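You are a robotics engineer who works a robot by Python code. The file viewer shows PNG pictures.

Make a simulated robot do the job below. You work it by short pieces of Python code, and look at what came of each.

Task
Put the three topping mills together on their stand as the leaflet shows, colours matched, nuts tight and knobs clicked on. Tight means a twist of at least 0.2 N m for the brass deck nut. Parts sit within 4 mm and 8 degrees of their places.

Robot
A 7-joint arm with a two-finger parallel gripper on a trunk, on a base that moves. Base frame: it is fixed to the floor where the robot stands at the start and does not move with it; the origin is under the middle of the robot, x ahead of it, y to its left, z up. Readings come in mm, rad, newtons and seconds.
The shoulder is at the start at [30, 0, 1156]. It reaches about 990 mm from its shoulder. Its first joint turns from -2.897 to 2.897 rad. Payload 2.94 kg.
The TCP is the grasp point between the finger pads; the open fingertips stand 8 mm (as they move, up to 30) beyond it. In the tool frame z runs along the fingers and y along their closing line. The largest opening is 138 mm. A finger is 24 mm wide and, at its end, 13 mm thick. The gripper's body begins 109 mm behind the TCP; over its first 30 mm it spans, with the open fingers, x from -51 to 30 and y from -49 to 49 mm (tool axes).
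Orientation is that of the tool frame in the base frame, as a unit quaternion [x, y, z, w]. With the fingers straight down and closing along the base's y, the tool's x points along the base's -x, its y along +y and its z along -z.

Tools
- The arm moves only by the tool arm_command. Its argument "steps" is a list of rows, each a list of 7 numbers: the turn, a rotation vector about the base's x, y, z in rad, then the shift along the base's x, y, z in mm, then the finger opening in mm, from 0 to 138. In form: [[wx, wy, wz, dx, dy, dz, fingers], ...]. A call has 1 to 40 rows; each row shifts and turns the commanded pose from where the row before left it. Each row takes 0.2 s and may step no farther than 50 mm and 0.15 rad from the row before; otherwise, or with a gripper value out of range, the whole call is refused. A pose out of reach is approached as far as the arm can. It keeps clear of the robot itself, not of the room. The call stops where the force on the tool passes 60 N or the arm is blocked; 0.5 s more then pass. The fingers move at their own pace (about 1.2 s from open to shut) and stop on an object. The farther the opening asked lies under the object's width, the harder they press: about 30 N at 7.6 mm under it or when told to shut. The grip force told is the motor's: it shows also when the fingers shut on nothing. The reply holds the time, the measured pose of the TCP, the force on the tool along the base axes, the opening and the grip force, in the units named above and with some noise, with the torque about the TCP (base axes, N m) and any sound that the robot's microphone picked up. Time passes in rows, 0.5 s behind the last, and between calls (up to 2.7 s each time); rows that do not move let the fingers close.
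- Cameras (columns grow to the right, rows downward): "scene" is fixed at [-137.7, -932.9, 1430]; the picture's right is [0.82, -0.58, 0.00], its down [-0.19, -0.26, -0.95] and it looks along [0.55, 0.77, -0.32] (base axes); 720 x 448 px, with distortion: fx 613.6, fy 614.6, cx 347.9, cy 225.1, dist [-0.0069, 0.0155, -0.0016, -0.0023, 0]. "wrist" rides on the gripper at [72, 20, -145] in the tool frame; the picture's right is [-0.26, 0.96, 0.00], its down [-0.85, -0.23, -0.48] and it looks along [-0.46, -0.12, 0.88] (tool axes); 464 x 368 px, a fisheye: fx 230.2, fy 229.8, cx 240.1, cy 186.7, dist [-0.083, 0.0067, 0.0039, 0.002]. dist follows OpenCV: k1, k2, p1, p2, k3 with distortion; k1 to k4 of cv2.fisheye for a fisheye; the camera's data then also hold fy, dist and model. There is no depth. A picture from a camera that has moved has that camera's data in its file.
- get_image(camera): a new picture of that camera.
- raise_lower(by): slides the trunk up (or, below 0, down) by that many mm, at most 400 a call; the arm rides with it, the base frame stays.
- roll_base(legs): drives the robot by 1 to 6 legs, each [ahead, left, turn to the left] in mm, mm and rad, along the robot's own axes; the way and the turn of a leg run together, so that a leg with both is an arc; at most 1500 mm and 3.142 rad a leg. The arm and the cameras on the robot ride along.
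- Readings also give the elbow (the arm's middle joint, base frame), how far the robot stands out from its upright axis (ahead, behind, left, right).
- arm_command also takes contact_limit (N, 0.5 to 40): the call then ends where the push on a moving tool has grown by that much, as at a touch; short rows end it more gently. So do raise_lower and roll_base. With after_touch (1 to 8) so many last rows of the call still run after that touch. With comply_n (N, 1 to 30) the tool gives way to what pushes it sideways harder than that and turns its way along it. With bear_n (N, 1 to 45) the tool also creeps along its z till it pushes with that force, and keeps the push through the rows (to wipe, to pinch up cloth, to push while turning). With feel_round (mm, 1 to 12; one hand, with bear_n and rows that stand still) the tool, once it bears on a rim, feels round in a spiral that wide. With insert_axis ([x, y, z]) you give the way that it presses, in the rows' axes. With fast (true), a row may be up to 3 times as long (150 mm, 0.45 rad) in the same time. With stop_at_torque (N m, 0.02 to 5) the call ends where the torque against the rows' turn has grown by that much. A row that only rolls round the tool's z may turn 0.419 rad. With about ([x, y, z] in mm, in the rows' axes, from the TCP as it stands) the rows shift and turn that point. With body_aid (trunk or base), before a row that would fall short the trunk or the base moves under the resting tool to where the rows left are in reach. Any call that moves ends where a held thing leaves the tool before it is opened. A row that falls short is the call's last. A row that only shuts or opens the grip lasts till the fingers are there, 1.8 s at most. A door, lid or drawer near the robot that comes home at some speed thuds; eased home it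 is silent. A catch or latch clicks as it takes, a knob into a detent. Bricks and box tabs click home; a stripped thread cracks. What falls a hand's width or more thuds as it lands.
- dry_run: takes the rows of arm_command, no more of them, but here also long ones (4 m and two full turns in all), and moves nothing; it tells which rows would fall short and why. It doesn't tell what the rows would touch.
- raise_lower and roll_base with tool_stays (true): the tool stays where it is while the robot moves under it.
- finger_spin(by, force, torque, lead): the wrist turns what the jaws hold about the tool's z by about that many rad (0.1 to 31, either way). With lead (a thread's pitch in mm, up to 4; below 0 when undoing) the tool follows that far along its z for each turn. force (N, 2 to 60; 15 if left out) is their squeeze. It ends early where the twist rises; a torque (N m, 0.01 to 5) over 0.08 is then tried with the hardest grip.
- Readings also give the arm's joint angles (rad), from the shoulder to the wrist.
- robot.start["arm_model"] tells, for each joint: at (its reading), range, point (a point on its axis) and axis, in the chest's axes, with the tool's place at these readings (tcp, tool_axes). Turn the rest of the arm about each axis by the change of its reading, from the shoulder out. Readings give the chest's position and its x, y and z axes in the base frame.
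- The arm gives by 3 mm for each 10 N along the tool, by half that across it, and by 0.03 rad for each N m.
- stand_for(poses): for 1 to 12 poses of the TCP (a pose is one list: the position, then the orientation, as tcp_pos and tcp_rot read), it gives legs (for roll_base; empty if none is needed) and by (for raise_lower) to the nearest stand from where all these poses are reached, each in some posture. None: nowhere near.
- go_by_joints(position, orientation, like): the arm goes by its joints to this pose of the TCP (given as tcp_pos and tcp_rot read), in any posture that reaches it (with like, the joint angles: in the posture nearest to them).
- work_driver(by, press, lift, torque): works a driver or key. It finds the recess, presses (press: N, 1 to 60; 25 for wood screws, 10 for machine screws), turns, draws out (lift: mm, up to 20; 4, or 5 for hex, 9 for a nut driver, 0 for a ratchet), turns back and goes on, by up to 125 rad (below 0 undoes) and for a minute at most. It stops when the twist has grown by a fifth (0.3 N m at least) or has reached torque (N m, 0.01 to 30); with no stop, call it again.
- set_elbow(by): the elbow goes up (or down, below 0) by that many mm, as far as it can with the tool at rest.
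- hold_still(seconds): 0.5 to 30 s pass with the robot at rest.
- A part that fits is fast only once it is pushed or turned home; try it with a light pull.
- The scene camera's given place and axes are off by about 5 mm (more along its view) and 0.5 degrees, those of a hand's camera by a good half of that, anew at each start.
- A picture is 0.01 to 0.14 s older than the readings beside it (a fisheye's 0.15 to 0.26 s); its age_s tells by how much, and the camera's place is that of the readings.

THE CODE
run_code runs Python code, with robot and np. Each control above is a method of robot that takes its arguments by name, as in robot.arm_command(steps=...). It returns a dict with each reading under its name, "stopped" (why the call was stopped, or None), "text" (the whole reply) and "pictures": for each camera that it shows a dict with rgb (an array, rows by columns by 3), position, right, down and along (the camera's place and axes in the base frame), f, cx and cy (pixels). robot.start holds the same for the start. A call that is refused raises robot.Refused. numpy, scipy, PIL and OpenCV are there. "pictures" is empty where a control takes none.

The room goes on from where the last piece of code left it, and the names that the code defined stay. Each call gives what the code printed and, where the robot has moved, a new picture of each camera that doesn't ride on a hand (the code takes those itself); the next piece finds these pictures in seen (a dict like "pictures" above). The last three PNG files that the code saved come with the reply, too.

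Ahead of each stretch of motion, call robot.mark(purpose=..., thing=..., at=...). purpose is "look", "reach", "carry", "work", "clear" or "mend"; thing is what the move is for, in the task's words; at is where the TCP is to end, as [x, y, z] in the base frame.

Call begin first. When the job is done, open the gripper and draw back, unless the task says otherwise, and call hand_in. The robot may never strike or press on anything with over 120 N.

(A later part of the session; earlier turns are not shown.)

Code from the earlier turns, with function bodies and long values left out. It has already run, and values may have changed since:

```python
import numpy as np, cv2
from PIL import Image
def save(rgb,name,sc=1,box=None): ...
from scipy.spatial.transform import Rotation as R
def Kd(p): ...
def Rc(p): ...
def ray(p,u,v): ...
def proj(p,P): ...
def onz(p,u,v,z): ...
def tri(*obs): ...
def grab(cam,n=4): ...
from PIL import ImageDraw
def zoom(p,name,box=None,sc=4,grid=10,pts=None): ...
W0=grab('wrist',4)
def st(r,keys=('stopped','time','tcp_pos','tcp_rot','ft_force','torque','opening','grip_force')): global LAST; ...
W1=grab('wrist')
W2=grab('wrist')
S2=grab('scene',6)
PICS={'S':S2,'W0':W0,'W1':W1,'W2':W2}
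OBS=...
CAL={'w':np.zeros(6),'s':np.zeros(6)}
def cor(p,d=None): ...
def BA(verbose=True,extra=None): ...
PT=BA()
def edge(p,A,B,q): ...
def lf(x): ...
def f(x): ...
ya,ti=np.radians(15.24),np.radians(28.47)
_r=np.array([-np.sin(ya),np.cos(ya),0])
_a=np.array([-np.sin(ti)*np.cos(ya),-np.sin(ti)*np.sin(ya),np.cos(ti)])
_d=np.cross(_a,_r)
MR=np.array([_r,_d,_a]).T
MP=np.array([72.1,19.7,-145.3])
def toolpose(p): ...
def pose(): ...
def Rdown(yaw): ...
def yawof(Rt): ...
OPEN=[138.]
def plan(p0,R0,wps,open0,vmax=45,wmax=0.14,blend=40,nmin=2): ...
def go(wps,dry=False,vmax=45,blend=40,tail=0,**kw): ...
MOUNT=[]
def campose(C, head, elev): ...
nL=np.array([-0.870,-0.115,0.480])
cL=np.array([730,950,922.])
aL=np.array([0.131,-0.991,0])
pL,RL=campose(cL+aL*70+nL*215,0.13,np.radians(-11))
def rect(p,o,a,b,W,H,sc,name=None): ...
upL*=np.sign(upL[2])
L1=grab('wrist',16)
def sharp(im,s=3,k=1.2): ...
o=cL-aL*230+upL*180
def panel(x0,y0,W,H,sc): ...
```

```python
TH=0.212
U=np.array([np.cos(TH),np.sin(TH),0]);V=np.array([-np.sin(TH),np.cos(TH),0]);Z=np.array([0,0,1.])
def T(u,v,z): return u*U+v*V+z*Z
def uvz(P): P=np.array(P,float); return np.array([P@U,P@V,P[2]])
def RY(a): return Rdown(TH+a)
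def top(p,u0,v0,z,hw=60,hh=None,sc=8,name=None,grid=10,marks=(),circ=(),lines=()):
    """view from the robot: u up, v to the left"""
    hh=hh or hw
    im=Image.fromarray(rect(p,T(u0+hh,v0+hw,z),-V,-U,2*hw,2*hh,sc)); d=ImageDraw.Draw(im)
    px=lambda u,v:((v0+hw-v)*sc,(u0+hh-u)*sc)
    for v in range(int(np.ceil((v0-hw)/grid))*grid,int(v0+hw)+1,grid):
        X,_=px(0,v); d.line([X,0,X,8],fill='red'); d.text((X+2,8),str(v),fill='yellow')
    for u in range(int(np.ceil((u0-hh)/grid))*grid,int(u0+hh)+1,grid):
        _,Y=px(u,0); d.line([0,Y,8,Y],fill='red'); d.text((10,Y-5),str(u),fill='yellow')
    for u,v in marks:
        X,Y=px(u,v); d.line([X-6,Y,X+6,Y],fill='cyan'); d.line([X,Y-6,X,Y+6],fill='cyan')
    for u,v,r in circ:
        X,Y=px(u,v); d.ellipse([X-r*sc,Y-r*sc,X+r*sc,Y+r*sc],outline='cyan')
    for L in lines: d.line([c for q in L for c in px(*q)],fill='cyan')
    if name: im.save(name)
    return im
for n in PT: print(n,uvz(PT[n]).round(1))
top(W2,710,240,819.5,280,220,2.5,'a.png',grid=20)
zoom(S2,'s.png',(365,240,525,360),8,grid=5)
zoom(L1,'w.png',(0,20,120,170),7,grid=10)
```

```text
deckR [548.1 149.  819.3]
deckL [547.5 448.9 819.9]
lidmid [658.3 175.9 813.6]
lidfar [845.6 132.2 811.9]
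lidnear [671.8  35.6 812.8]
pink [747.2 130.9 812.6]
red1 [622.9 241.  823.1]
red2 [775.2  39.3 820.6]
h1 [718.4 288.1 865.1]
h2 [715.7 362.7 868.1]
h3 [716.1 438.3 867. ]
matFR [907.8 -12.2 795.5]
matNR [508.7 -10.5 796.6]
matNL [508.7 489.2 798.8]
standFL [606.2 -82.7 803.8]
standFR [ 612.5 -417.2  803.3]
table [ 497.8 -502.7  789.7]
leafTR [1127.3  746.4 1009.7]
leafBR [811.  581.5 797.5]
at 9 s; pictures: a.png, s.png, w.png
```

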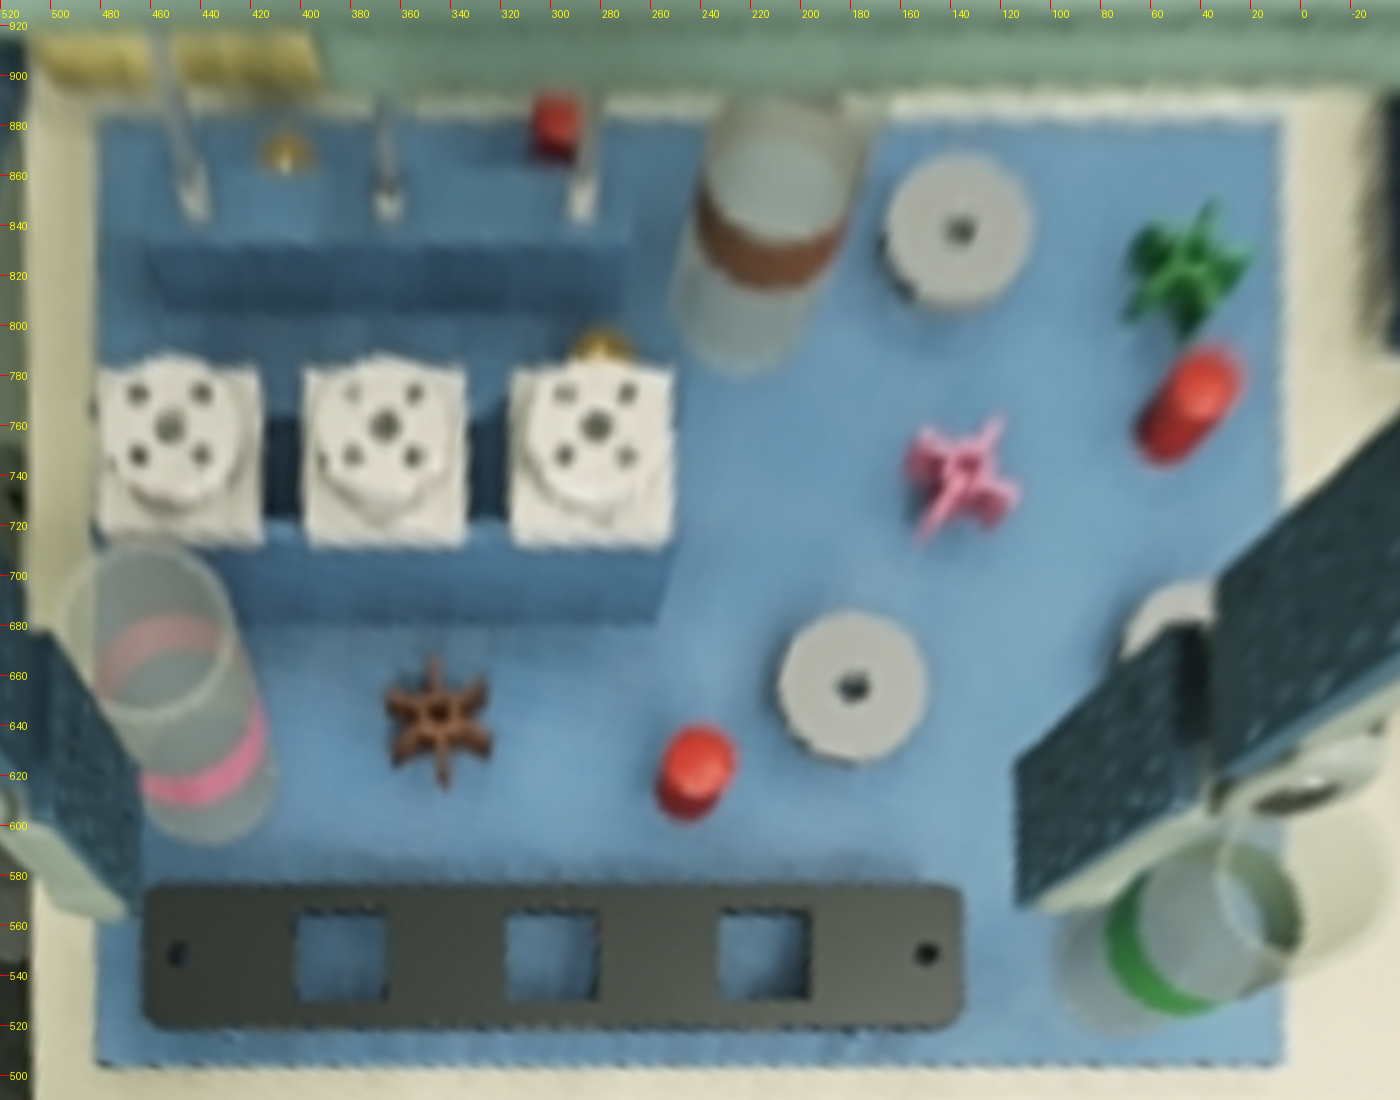

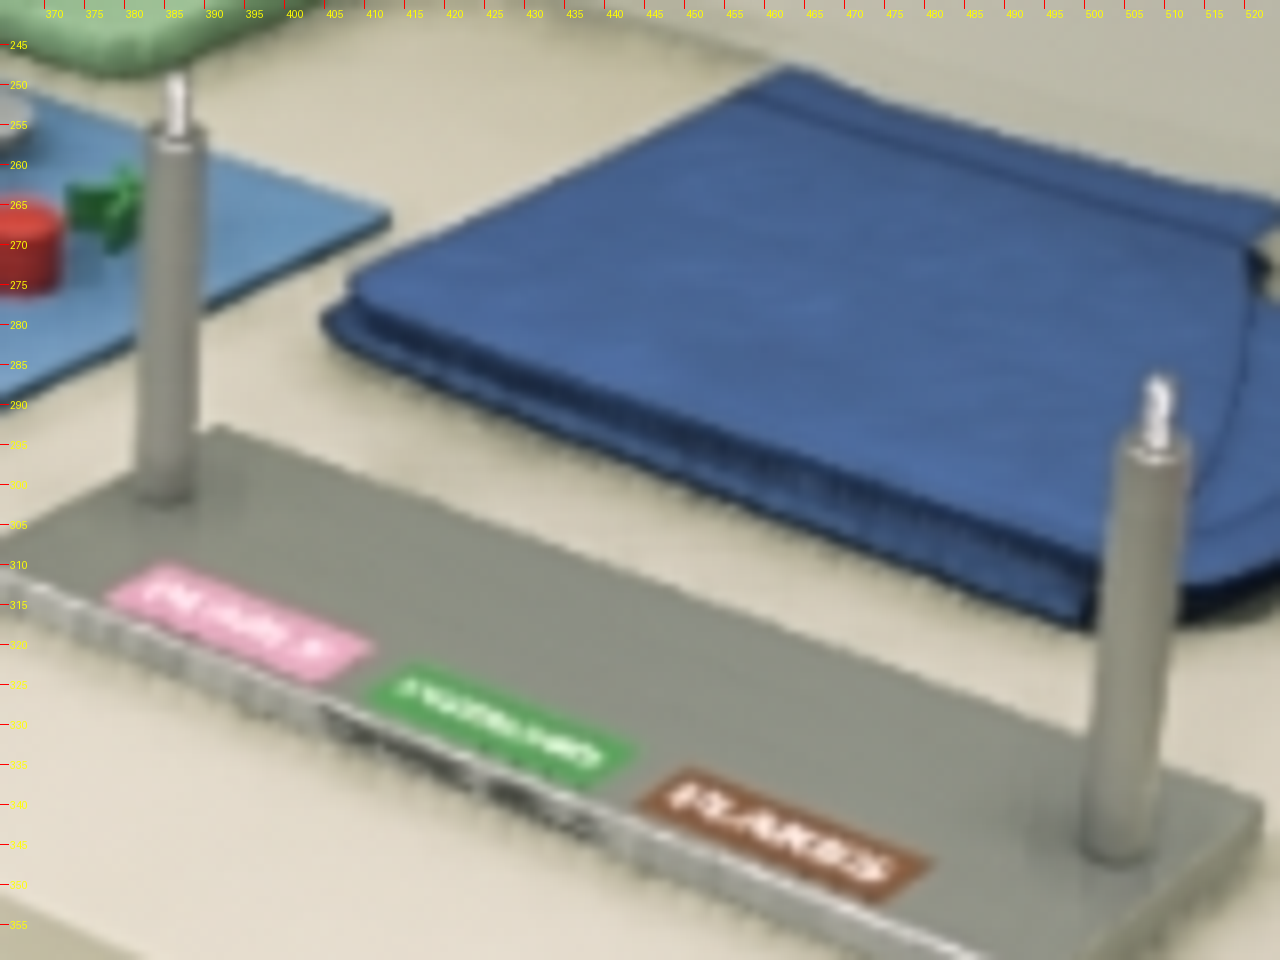

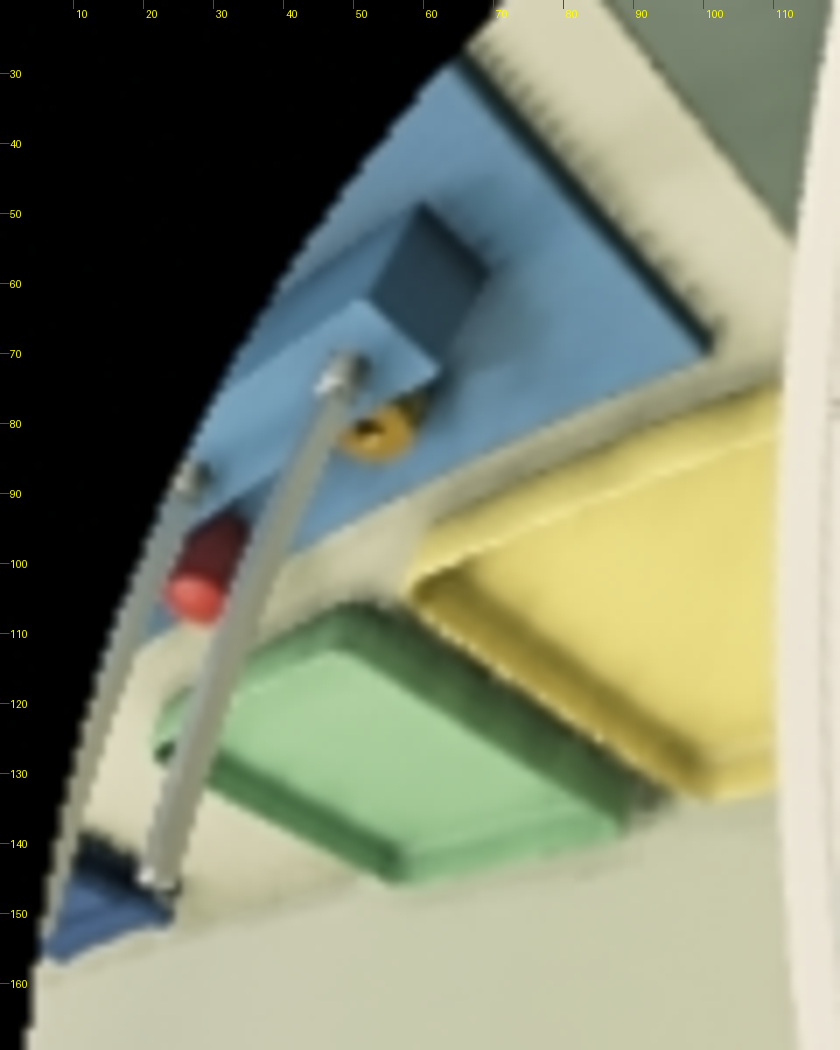

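```python
PICS['L1']=L1
OBS.update({'nut2':{'L1':(52.5,80.9),'W2':(307.8,257.8)},
'sh3':{'L1':(21.9,145.5),'S':(279.5,187.7),'W1':(431.7,251.5)},
'sh2':{'S':(296.7,192.5),'W1':(414,261)},
'studL':{'S':(386.6,249.3),'W1':(224.7,269.7)},
'studR':{'S':(509.2,287),'W2':(45,263.7)},
'nut1':{'S':(305.5,245.3),'W0':(439.3,208.3)}})
PT=BA(False); print(CAL)
for n in PT: print(n,uvz(PT[n]).round(1),{k:(proj(cor(PICS[k]),PT[n])[0]-uv).round(1).tolist() for k,uv in OBS[n].items()})
print('knob3',uvz(onz(cor(L1),27.2,105,822)), uvz(onz(cor(L1),101.2,69.8,797)))
```

```text
{'w': array([-0.99234408, -0.3992989 , -6.16024067, -0.00094785, -0.00455797, -0.00021683]), 's': array([ 2.25863351,  2.22272028, -6.76392458, -0.00003953,  0.01014526, -0.00348465])}
deckR [545.5 149.1 824.8] {'W2': [0.0, 0.0], 'S': [0.1, -0.1], 'W0': [0.0, -0.2]}
deckL [544.9 449.  825.2] {'W2': [-0.0, -0.3], 'S': [0.1, 0.0], 'W1': [0.0, 0.4]}
lidmid [655.4 175.9 819.4] {'W2': [-0.1, 0.1], 'S': [0.1, 0.0], 'W1': [0.2, -0.1], 'W0': [-0.0, -0.1]}
lidfar [842.  132.1 818.5] {'W2': [-0.0, -0.0], 'S': [0.2, -0.1], 'W1': [0.0, -0.1], 'W0': [0.1, -0.0]}
lidnear [668.7  35.6 818.9] {'S': [0.0, -0.0], 'W1': [0.0, -0.0]}
pink [744.  131.  818.8] {'W2': [-0.1, 0.2], 'S': [-0.0, 0.2], 'W1': [0.1, -0.0]}
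red1 [620.1 241.1 828.7] {'W2': [-0.1, 0.4], 'S': [-0.4, 0.3]}
red2 [771.7  39.5 827. ] {'W2': [-0.4, 0.8], 'S': [0.2, 0.3], 'W1': [0.7, -0.4]}
h1 [715.2 288.2 871. ] {'W2': [0.0, -0.3], 'S': [0.3, -0.3]}
h2 [713.2 362.7 873.5] {'W2': [-0.0, -0.0], 'W1': [0.0, 0.1]}
h3 [713.7 438.4 872.3] {'W2': [-0.0, -0.4], 'W1': [0.1, 0.6]}
matFR [903.6 -11.5 802.3] {'W2': [0.1, -0.7], 'S': [0.2, -0.3]}
matNR [506.1 -10.5 802.1] {'W2': [-0.2, -0.5], 'S': [0.0, 0.1], 'W1': [0.1, 0.4]}
matNL [506.2 489.2 804.1] {'W2': [-0.1, -0.1], 'S': [-0.3, -0.0], 'W1': [-0.2, 0.7]}
standFL [603.2 -82.5 809.8] {'W2': [-0.1, 0.4], 'S': [-0.4, 0.3], 'W1': [-0.1, 1.0], 'W0': [-0.0, -0.5]}
standFR [ 609.1 -416.3  809.7] {'W2': [0.0, 0.9], 'S': [-0.1, 0.1], 'W0': [-0.1, -0.1]}
table [ 494.6 -501.9  796. ] {'W2': [0.5, 0.1], 'S': [0.2, -0.4], 'W1': [0.1, -0.7], 'W0': [-0.2, -0.2]}
nut2 [866.1 405.1 822.2] {'L1': [0.1, 0.2], 'W2': [-0.0, -0.4]}
sh3 [835.9 437.6 948. ] {'L1': [-0.1, -0.4], 'S': [-0.0, -0.4], 'W1': [0.1, 1.0]}
sh2 [834.  362.4 946.6] {'S': [-0.2, 0.2], 'W1': [0.0, 0.3]}
studL [673.6 -98.9 938.5] {'S': [-0.0, 0.0], 'W1': [-0.0, 0.0]}
studR [ 678.5 -398.1  937.3] {'S': [-0.1, 0.2], 'W2': [-0.2, 0.7]}
nut1 [772.7 264.2 827.4] {'S': [0.2, -0.1], 'W0': [-0.0, -0.3]}
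knob3 [885.51273012 276.0402303  822.        ] [912.82966688 480.68571196 797.        ]
at 9 s; pictures: none, as the robot has not moved
```

```python
def toolcam(p,d=None):
    q=dict(p); q['position']=MP.copy(); q['right'],q['down'],q['along']=MR.T; q.pop('cor',None); return cor(q,d)
tips=[[x,y,8] for y in(-69.15,69.15) for x in (12,-12)]
a=proj(toolcam(W0,np.zeros(6)),tips); b=proj(toolcam(W0),tips); print(a,b)
zoom(W1,'a.png',(100,175,180,275),10,grid=5,pts=np.vstack([a,b]))
zoom(L1,'b.png',(310,130,410,230),10,grid=5,pts=np.vstack([a,b]))
zoom(L1,'c.png',(100,175,180,275),10,grid=5,pts=np.vstack([a,b]))
```

```text
[[152.98419439 184.7437861 ]
 [164.67367794 208.9300758 ]
 [326.49645128 141.16502838]
 [329.77306829 169.80780441]] [[157.72142276 185.05926585]
 [168.96393277 208.53202012]
 [325.8765692  143.03725063]
 [329.08854574 170.66541519]]
at 9 s; pictures: a.png, b.png, c.png
```

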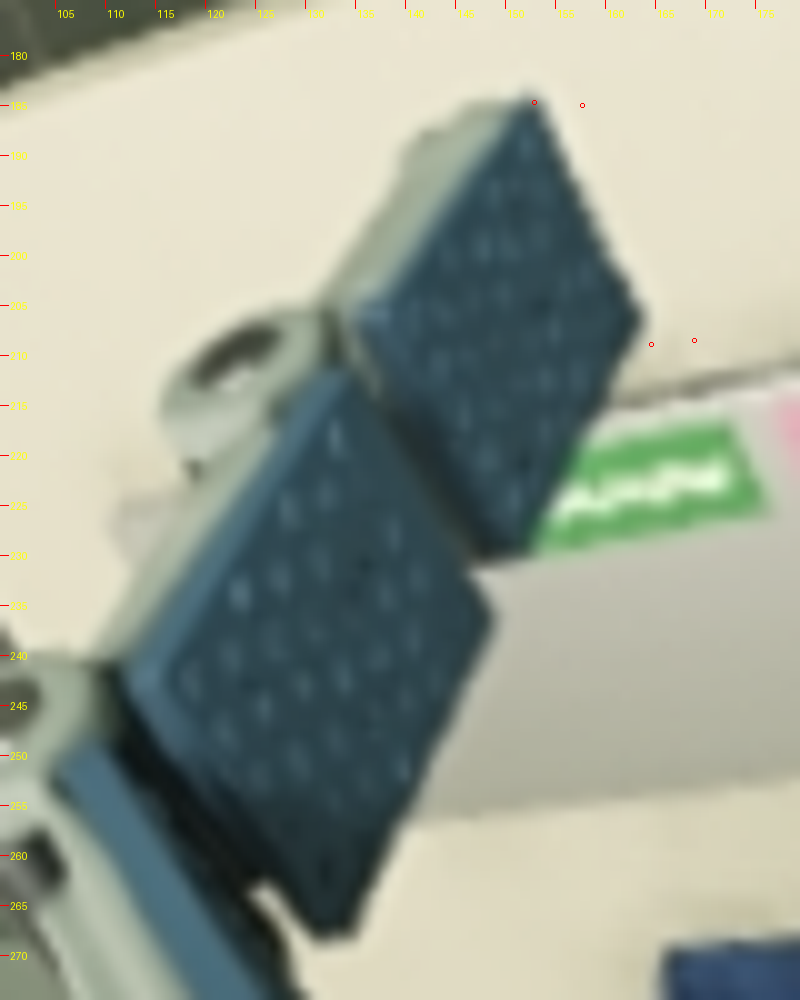

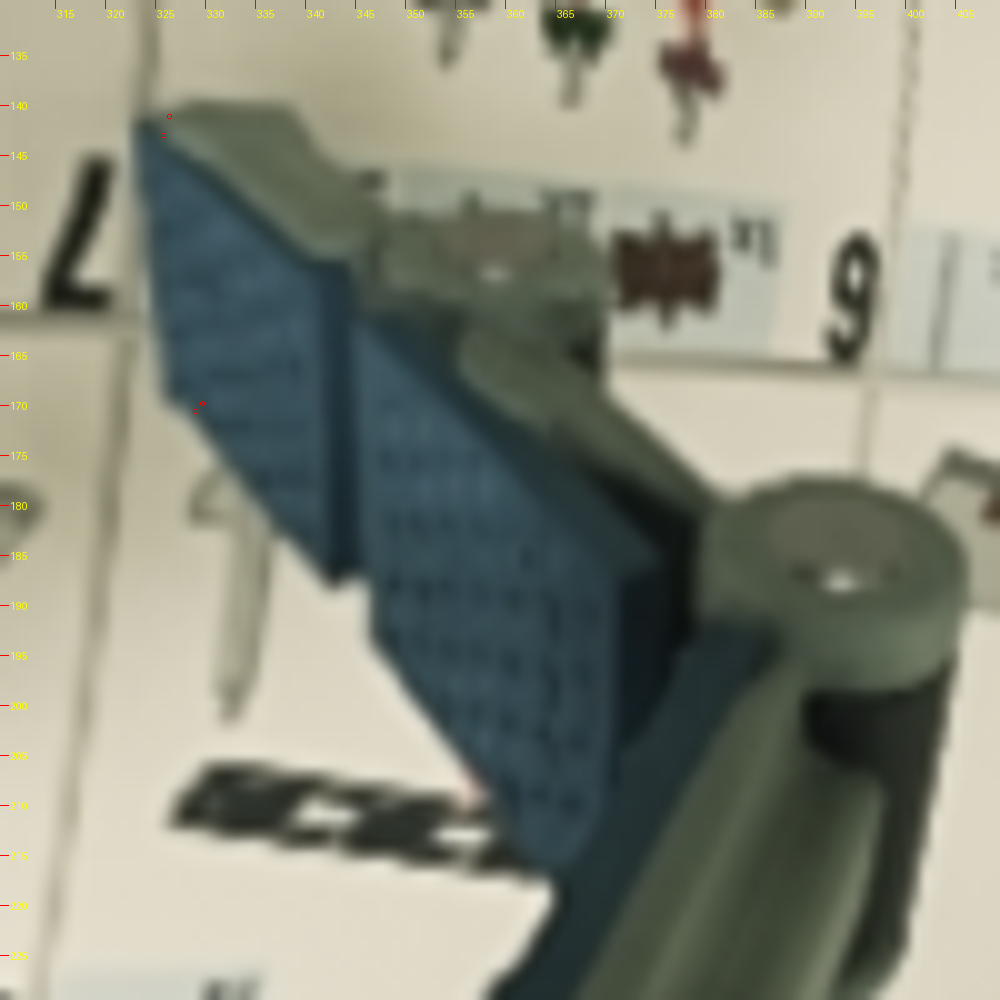

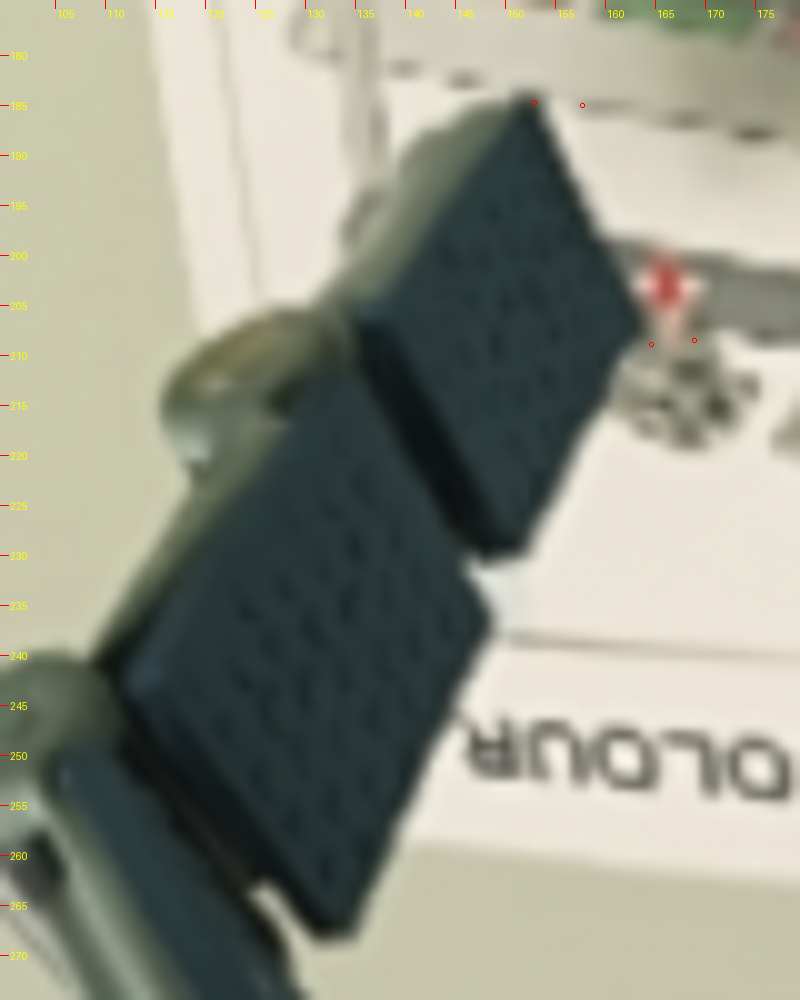

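```python
TIPOBS=[([12,-69.15,8],(153.2,183.7)),([-12,-69.15,8],(164.2,206.7)),([12,69.15,8],(322.7,141.0)),([-12,69.15,8],(325.8,169.3))]
def extra(cw,cs,X):
    c=toolcam(W0,cw); return np.concatenate([(proj(c,P)[0]-uv)/0.7 for P,uv in TIPOBS])
PT=BA(False,extra); print(CAL, extra(CAL['w'],None,None).round(1))
for n in ('deckR','deckL','matNR','studL','studR','sh3','nut1','nut2'): print(n,uvz(PT[n]).round(1))
H=np.pi/2
wp=[(T(810,640,1040),None,None),(T(700,470,1040),RY(-H),84)]
p0,R0=pose(); from scipy.spatial.transform import Slerp
mid=Slerp([0,1],R.from_matrix([R0,RY(-H)]))(0.35).as_matrix()
wp[0]=(wp[0][0],mid,120)
rows=go(wp,dry=True)
```

```text
{'w': array([ 2.21910271,  0.40193039, -4.55812658, -0.00290639, -0.00312941, -0.00098238]), 's': array([ 2.91736619,  2.5126953 , -4.41652421,  0.00093867,  0.00963925, -0.00465766])} [ 0.1 -0.1  0.6  0.7 -0.3  0.1  0.2 -0.3]
deckR [548.8 152.2 824.1]
deckL [547.6 452.  824.7]
matNR [509.6  -7.5 801.1]
studL [677.  -95.8 937.9]
studR [ 682.7 -395.3  936.7]
sh3 [838.5 440.7 948.8]
nut1 [775.9 267.4 827.2]
nut2 [868.7 408.5 823.2]
16 every row is in reach
at 9 s; pictures: scene
```

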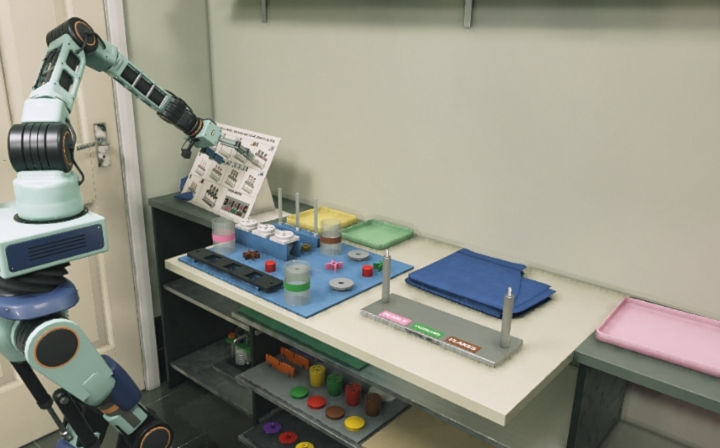

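```python
robot.mark(purpose='reach',thing='deck',at=T(548,302,842).tolist())
go(wp)
W3=grab('wrist',6); PICS['W3']=W3
zoom(W3,'w.png',None,3,grid=20)
top(W3,730,330,870,170,190,3.5,'a.png',grid=20)
```

```text
{'stopped': None, 'time': 12.6, 'tcp_pos': [585.0, 606.7, 1039.0], 'tcp_rot': [0.631, 0.776, 0.0, 0.001], 'ft_force': [0.1, -1.2, 0.3], 'torque': [0.01, 0.01, 0.0], 'opening': 83.9, 'grip_force': 0.0}
   >> ["joints allow a turn about the tool's z of: [2.094, -5.411]"]
pose [ 585.   607.7 1039.7] yaw -1.3661 z [-0.     -0.0009 -1.    ] J [-0.248, 0.49, -0.328, 1.637, 0.175, 1.044, 1.459]
at 13 s; pictures: scene, w.png, a.png
```

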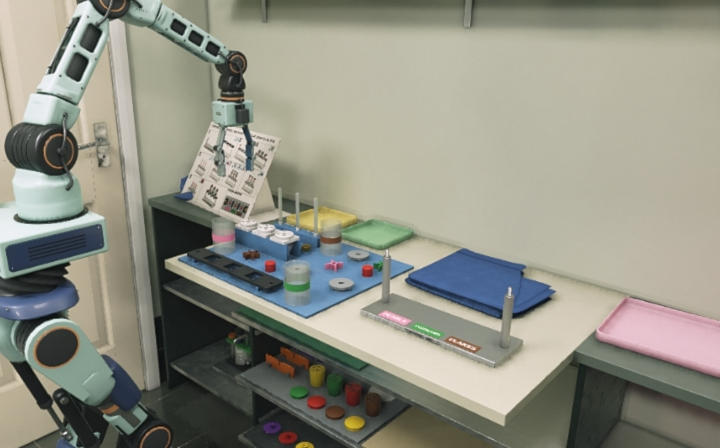

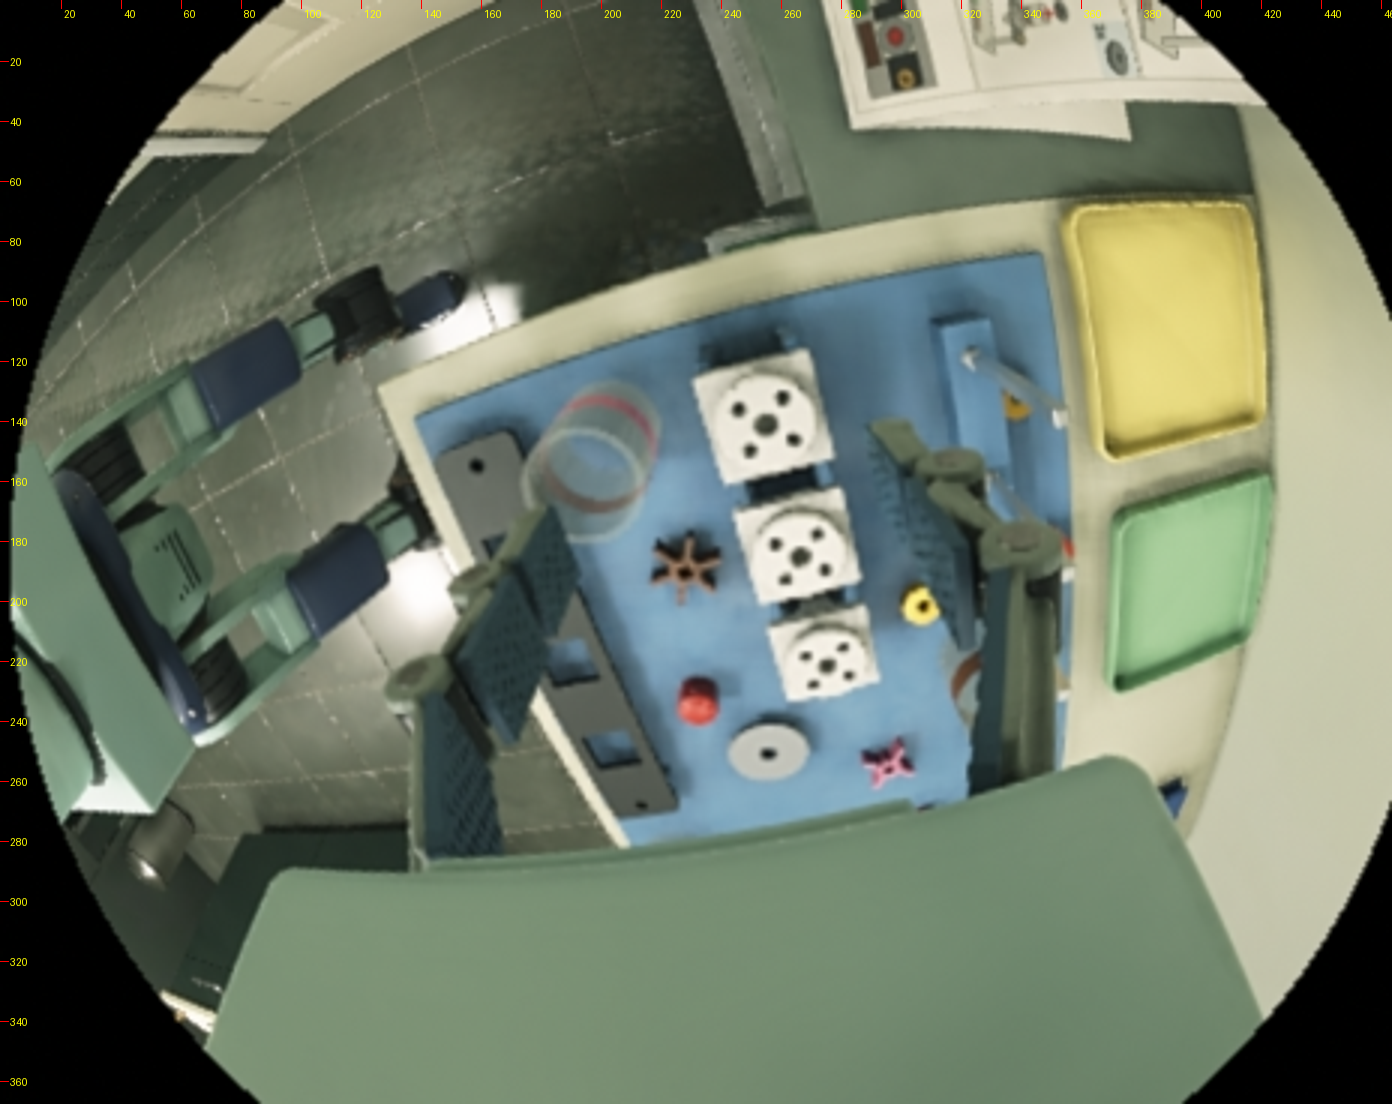

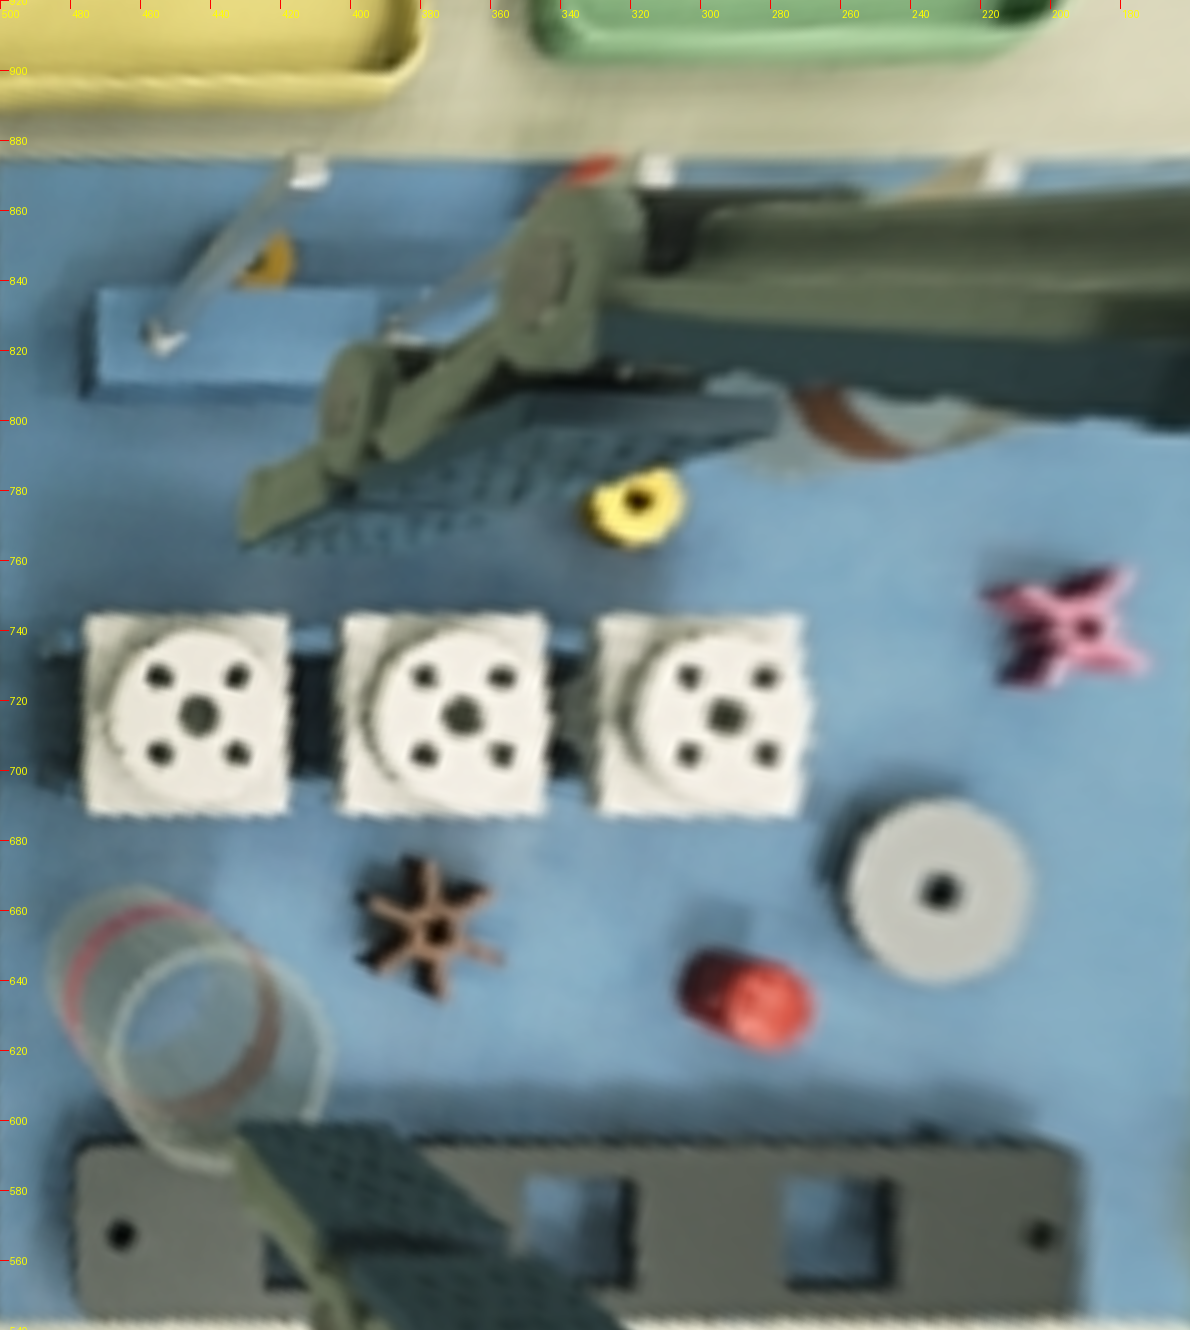

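```python
def blob(p,u,v,r=4,sign=-1,it=4):
    g=p['rgb'].astype(float).mean(2)*sign
    for i in range(it):
        x0,y0=int(round(u)),int(round(v)); n=int(r+2)
        Y,X=np.mgrid[y0-n:y0+n+1,x0-n:x0+n+1]; G=g[Y,X]; d=np.hypot(X-u,Y-v)
        ring=(d>r-0.7)&(d<r+0.7); bg=np.median(G[ring]); pk=G[d<r].max()
        w=np.clip((G-bg)/(pk-bg)-0.25,0,0.5)*(d<r)
        u,v=(w*X).sum()/w.sum(),(w*Y).sum()/w.sum()
    return (float(u),float(v))
for n,(x,y),r in [('deckL',(476,465),5),('deckR',(641,805),3.5),('lidmid',(768,753),5),('h1',(827,665),5),('h2',(801,557),5.5),('h3',(766,424),6),('nut1',(923,606),3.5),('pink',(888,768),2.5)]:
    b=blob(W3,x/3-.5,y/3-.5,r); print(n,b); OBS[n]['W3']=b
for n,r in [('deckL',4),('deckR',4),('lidmid',5),('h1',4.5),('h2',4.5),('h3',4),('lidfar',4)]:
    b=blob(W2,*OBS[n]['W2'],r); print(n,b,OBS[n]['W2']); OBS[n]['W2']=b
OBS['matNL']['W3']=(137.8,138); OBS['sh3']['W3']=(352.7,138.7)
PT=BA(False,extra); print(CAL, extra(CAL['w'],None,None).round(1))
def rep(ns=None):
    for n in ns or PT: print(n,uvz(PT[n]).round(1),{k:(proj(cor(PICS[k]),PT[n])[0]-uv).round(1).tolist() for k,uv in OBS[n].items()})
rep()
tp=[[x,y,z] for z in (24,) for y in(-42,42) for x in (12,-12)]
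zoom(W3,'a.png',(160,130,330,240),8,grid=5,pts=proj(toolcam(W3),tp)); print(proj(toolcam(W3),tp))
```

```text
deckL (158.46013986013986, 154.83869463869465)
deckR (213.41649399088274, 268.02693742229593)
lidmid (255.65321288066443, 250.8296663266793)
h1 (275.3107064255815, 221.53670219652182)
h2 (266.36096168624437, 185.18081018772637)
h3 (254.92267997986238, 141.18434301057226)
nut1 (307.4014202172097, 201.6019214703425)
pink (295.8423529411765, 256.2258823529412)
deckL (314.8832271762208, 135.72186836518046) (314.7, 135.7)
deckR (164.27237278221875, 172.10157925521543) (164.2, 172.0)
lidmid (195.14318859794497, 212.20152469340408) (195.2, 212.2)
h1 (252.91879783460894, 239.23501960052266) (252.8, 239.2)
h2 (288.85792868930344, 231.60584087613145) (288.7, 231.3)
h3 (324.1438930432812, 222.6052571946522) (324, 222.7)
lidfar (205.5307582260372, 269.33333333333337) (205.7, 269.3)
{'w': array([ 2.07804546,  0.77788566, -5.56627398, -0.00082404,  0.00029081, -0.00198492]), 's': array([ 4.06413343,  3.03922679, -3.4052862 ,  0.00193104,  0.00738249, -0.00500104])} [-0.1 -0.3  0.2  0.5 -1.8  0.5 -1.3 -0.1]
deckR [547.9 154.4 825.3] {'W2': [0.0, -0.3], 'S': [0.1, -0.3], 'W0': [-0.0, -0.3], 'W3': [0.4, 0.1]}
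deckL [546.4 454.3 825.6] {'W2': [0.2, -0.7], 'S': [0.2, -0.0], 'W1': [-0.1, 0.5], 'W3': [0.0, 0.1]}
lidmid [657.8 181.4 819.7] {'W2': [0.1, -0.0], 'S': [0.2, -0.0], 'W1': [0.2, 0.0], 'W0': [-0.2, -0.3], 'W3': [0.1, 0.2]}
lidfar [844.1 137.9 819.4] {'W2': [0.0, 0.0], 'S': [0.1, -0.2], 'W1': [-0.0, -0.1], 'W0': [-0.1, -0.2]}
lidnear [671.1  40.7 819.1] {'S': [-0.0, 0.0], 'W1': [-0.0, 0.0]}
pink [745.3 136.  820.3] {'W2': [-0.6, 0.2], 'S': [-0.2, -0.1], 'W1': [0.0, 0.1], 'W3': [-0.0, -0.6]}
red1 [622.2 246.1 829.2] {'W2': [-0.0, 0.3], 'S': [-0.3, 0.2]}
red2 [774.5  45.3 827.1] {'W2': [-0.5, 0.8], 'S': [0.1, 0.3], 'W1': [0.8, -0.3]}
h1 [716.8 293.7 871.8] {'W2': [0.1, -0.5], 'S': [0.2, -0.3], 'W3': [0.1, 0.0]}
h2 [716.5 369.1 872.8] {'W2': [0.5, -0.4], 'W1': [-0.2, 0.2], 'W3': [0.1, 0.2]}
h3 [716.4 444.2 872.4] {'W2': [0.1, -0.2], 'W1': [-0.2, 0.9], 'W3': [-0.1, 0.0]}
matFR [907.   -5.2 802.5] {'W2': [0.1, -0.5], 'S': [0.2, -0.3]}
matNR [509.   -5.7 801.7] {'W2': [-0.3, -0.7], 'S': [0.1, 0.1], 'W1': [0.3, 0.5]}
matNL [507.8 494.5 804.1] {'W2': [0.3, -0.3], 'S': [-0.1, 0.0], 'W1': [-0.4, 1.0], 'W3': [0.1, 0.1]}
standFL [606.7 -77.4 809.4] {'W2': [-0.3, 0.4], 'S': [-0.3, 0.3], 'W1': [0.1, 1.2], 'W0': [-0.1, -0.7]}
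standFR [ 614.  -411.4  808.7] {'W2': [-0.2, 1.1], 'S': [-0.1, 0.1], 'W0': [0.0, -0.2]}
table [ 499.4 -497.4  794.7] {'W2': [0.2, 0.1], 'S': [0.2, -0.3], 'W1': [0.1, -0.5], 'W0': [-0.1, -0.3]}
nut2 [867.5 410.6 824.5] {'L1': [0.0, 0.0], 'W2': [-0.0, -0.1]}
sh3 [836.1 444.7 948.7] {'L1': [-0.1, -1.7], 'S': [-0.5, -0.2], 'W1': [0.3, 0.4], 'W3': [0.5, 0.1]}
sh2 [835.7 368.5 947.6] {'S': [-0.2, 0.2], 'W1': [0.0, 0.2]}
studL [676.1 -94.  938.7] {'S': [-0.0, 0.1], 'W1': [-0.0, 0.1]}
studR [ 683.9 -392.5  936.4] {'S': [-0.1, 0.3], 'W2': [-0.2, 1.0]}
nut1 [787.3 282.6 820.7] {'S': [0.3, 0.1], 'W0': [0.5, -0.6], 'W3': [0.1, 0.1]}
[[185.95280513 167.24185182]
 [195.45873763 191.04740581]
 [283.97950937 142.29398774]
 [289.23938659 168.5283474 ]]
at 13 s; pictures: a.png
```

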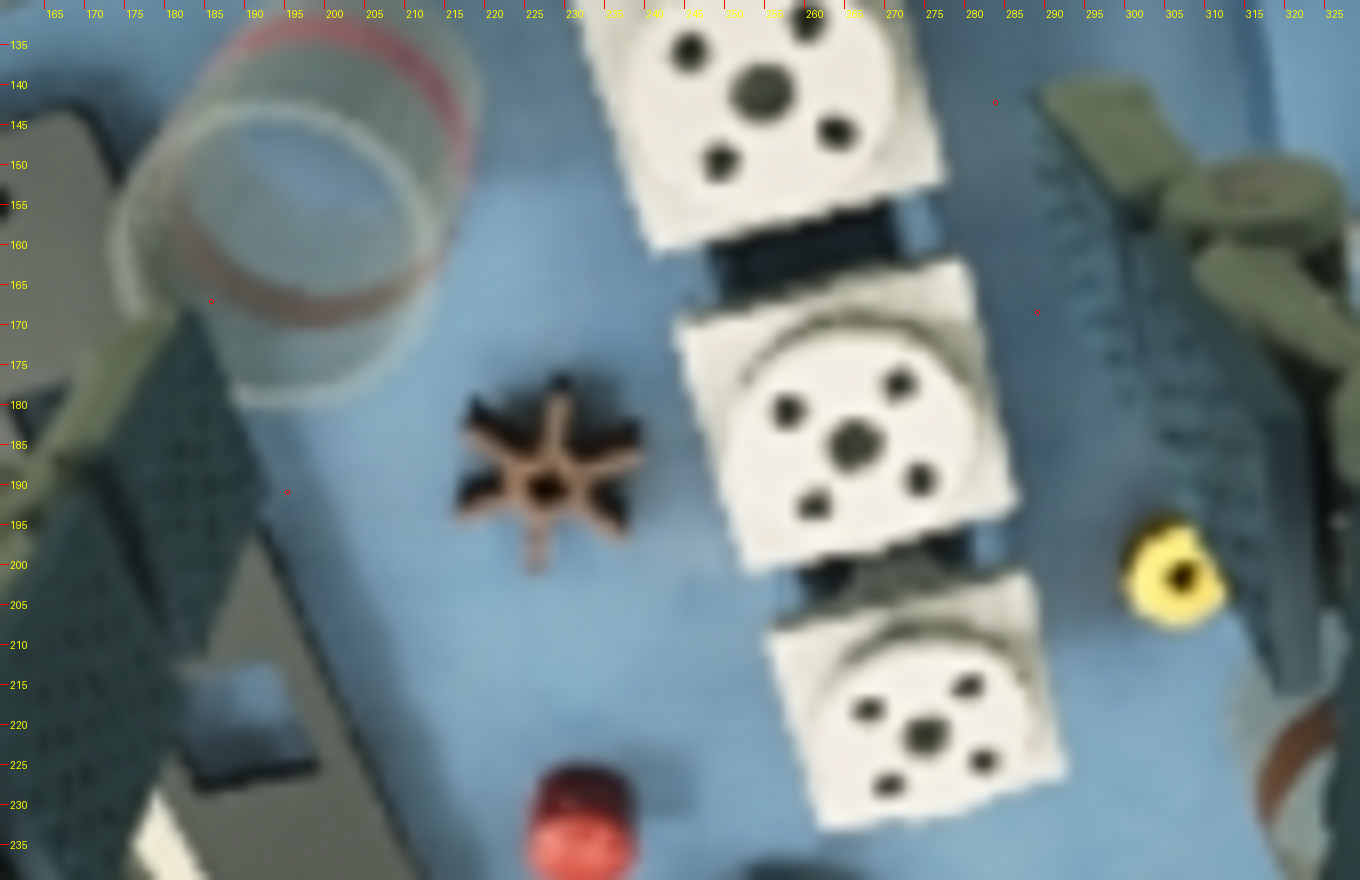

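```python
W3b=grab('wrist',6)
print(W3['position'],W3b['position'],W3['along'],W3b['along'],W3['right'],W3b['right'],W3b['age_s'])
for n,r in [('deckL',5),('deckR',3.5),('h2',5.5)]: print(OBS[n]['W3'],blob(W3b,*OBS[n]['W3'],r))
zoom(W3b,'a.png',(160,130,330,240),8,grid=5,pts=proj(toolcam(W3),tp))
r=robot.get_image(camera='wrist'); print(r['taken'] if not isinstance(r['taken'],dict) else r['taken'].keys())
```

```text
[ 589.6  682.4 1184.9] [ 589.6  682.4 1184.9] [-0.0292 -0.4765 -0.8786] [-0.0292 -0.4765 -0.8786] [ 0.9982 -0.0613  0.    ] [ 0.9982 -0.0613  0.    ] 0.193
(158.46013986013986, 154.83869463869465) (158.46009045348978, 154.8329055127735)
(213.41649399088274, 268.02693742229593) (213.40565639510342, 268.0189953566906)
(266.36096168624437, 185.18081018772637) (266.36245778719024, 185.18401923186997)
at 13 s; pictures: a.png
```

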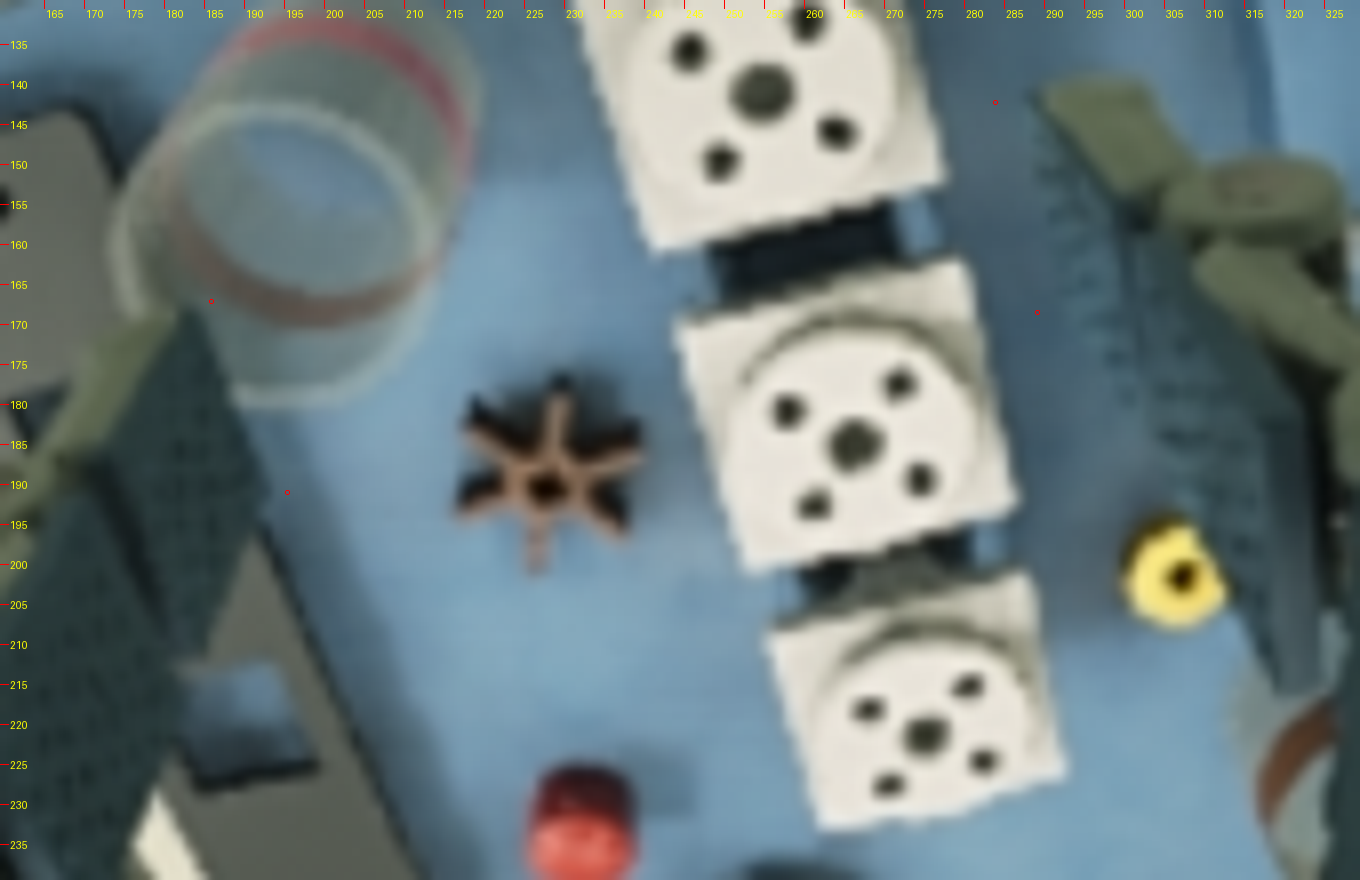

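```python
st(robot.hold_still(seconds=0.5))
W3b=grab('wrist',6)
print(W3['position'],W3b['position'],W3['along'],W3b['along'],W3['right'],W3b['right'],W3b['age_s'])
for n,r in [('deckL',5),('deckR',3.5),('h2',5.5)]: print(OBS[n]['W3'],blob(W3b,*OBS[n]['W3'],r))
zoom(W3b,'a.png',(160,130,330,240),8,grid=5,pts=proj(toolcam(W3),tp))
```

```text
{'stopped': None, 'time': 13.1, 'tcp_pos': [585.0, 606.7, 1039.0], 'tcp_rot': [0.631, 0.776, 0.0, 0.001], 'ft_force': [0.4, -0.2, 0.1], 'torque': [-0.01, -0.03, 0.02], 'opening': 83.9, 'grip_force': 0.0}
   >> ['mean force: [0.27, 0.15, -0.03]']
[ 589.6  682.4 1184.9] [ 589.6  682.4 1184.9] [-0.0292 -0.4765 -0.8786] [-0.0288 -0.4766 -0.8786] [ 0.9982 -0.0613  0.    ] [ 0.9982 -0.0609  0.0003] 0.17
(158.46013986013986, 154.83869463869465) (158.47057392996106, 154.88521400778208)
(213.41649399088274, 268.02693742229593) (213.35594839942664, 268.02341137123744)
(266.36096168624437, 185.18081018772637) (266.37601865902326, 185.2437475411679)
at 13 s; pictures: scene, a.png
```

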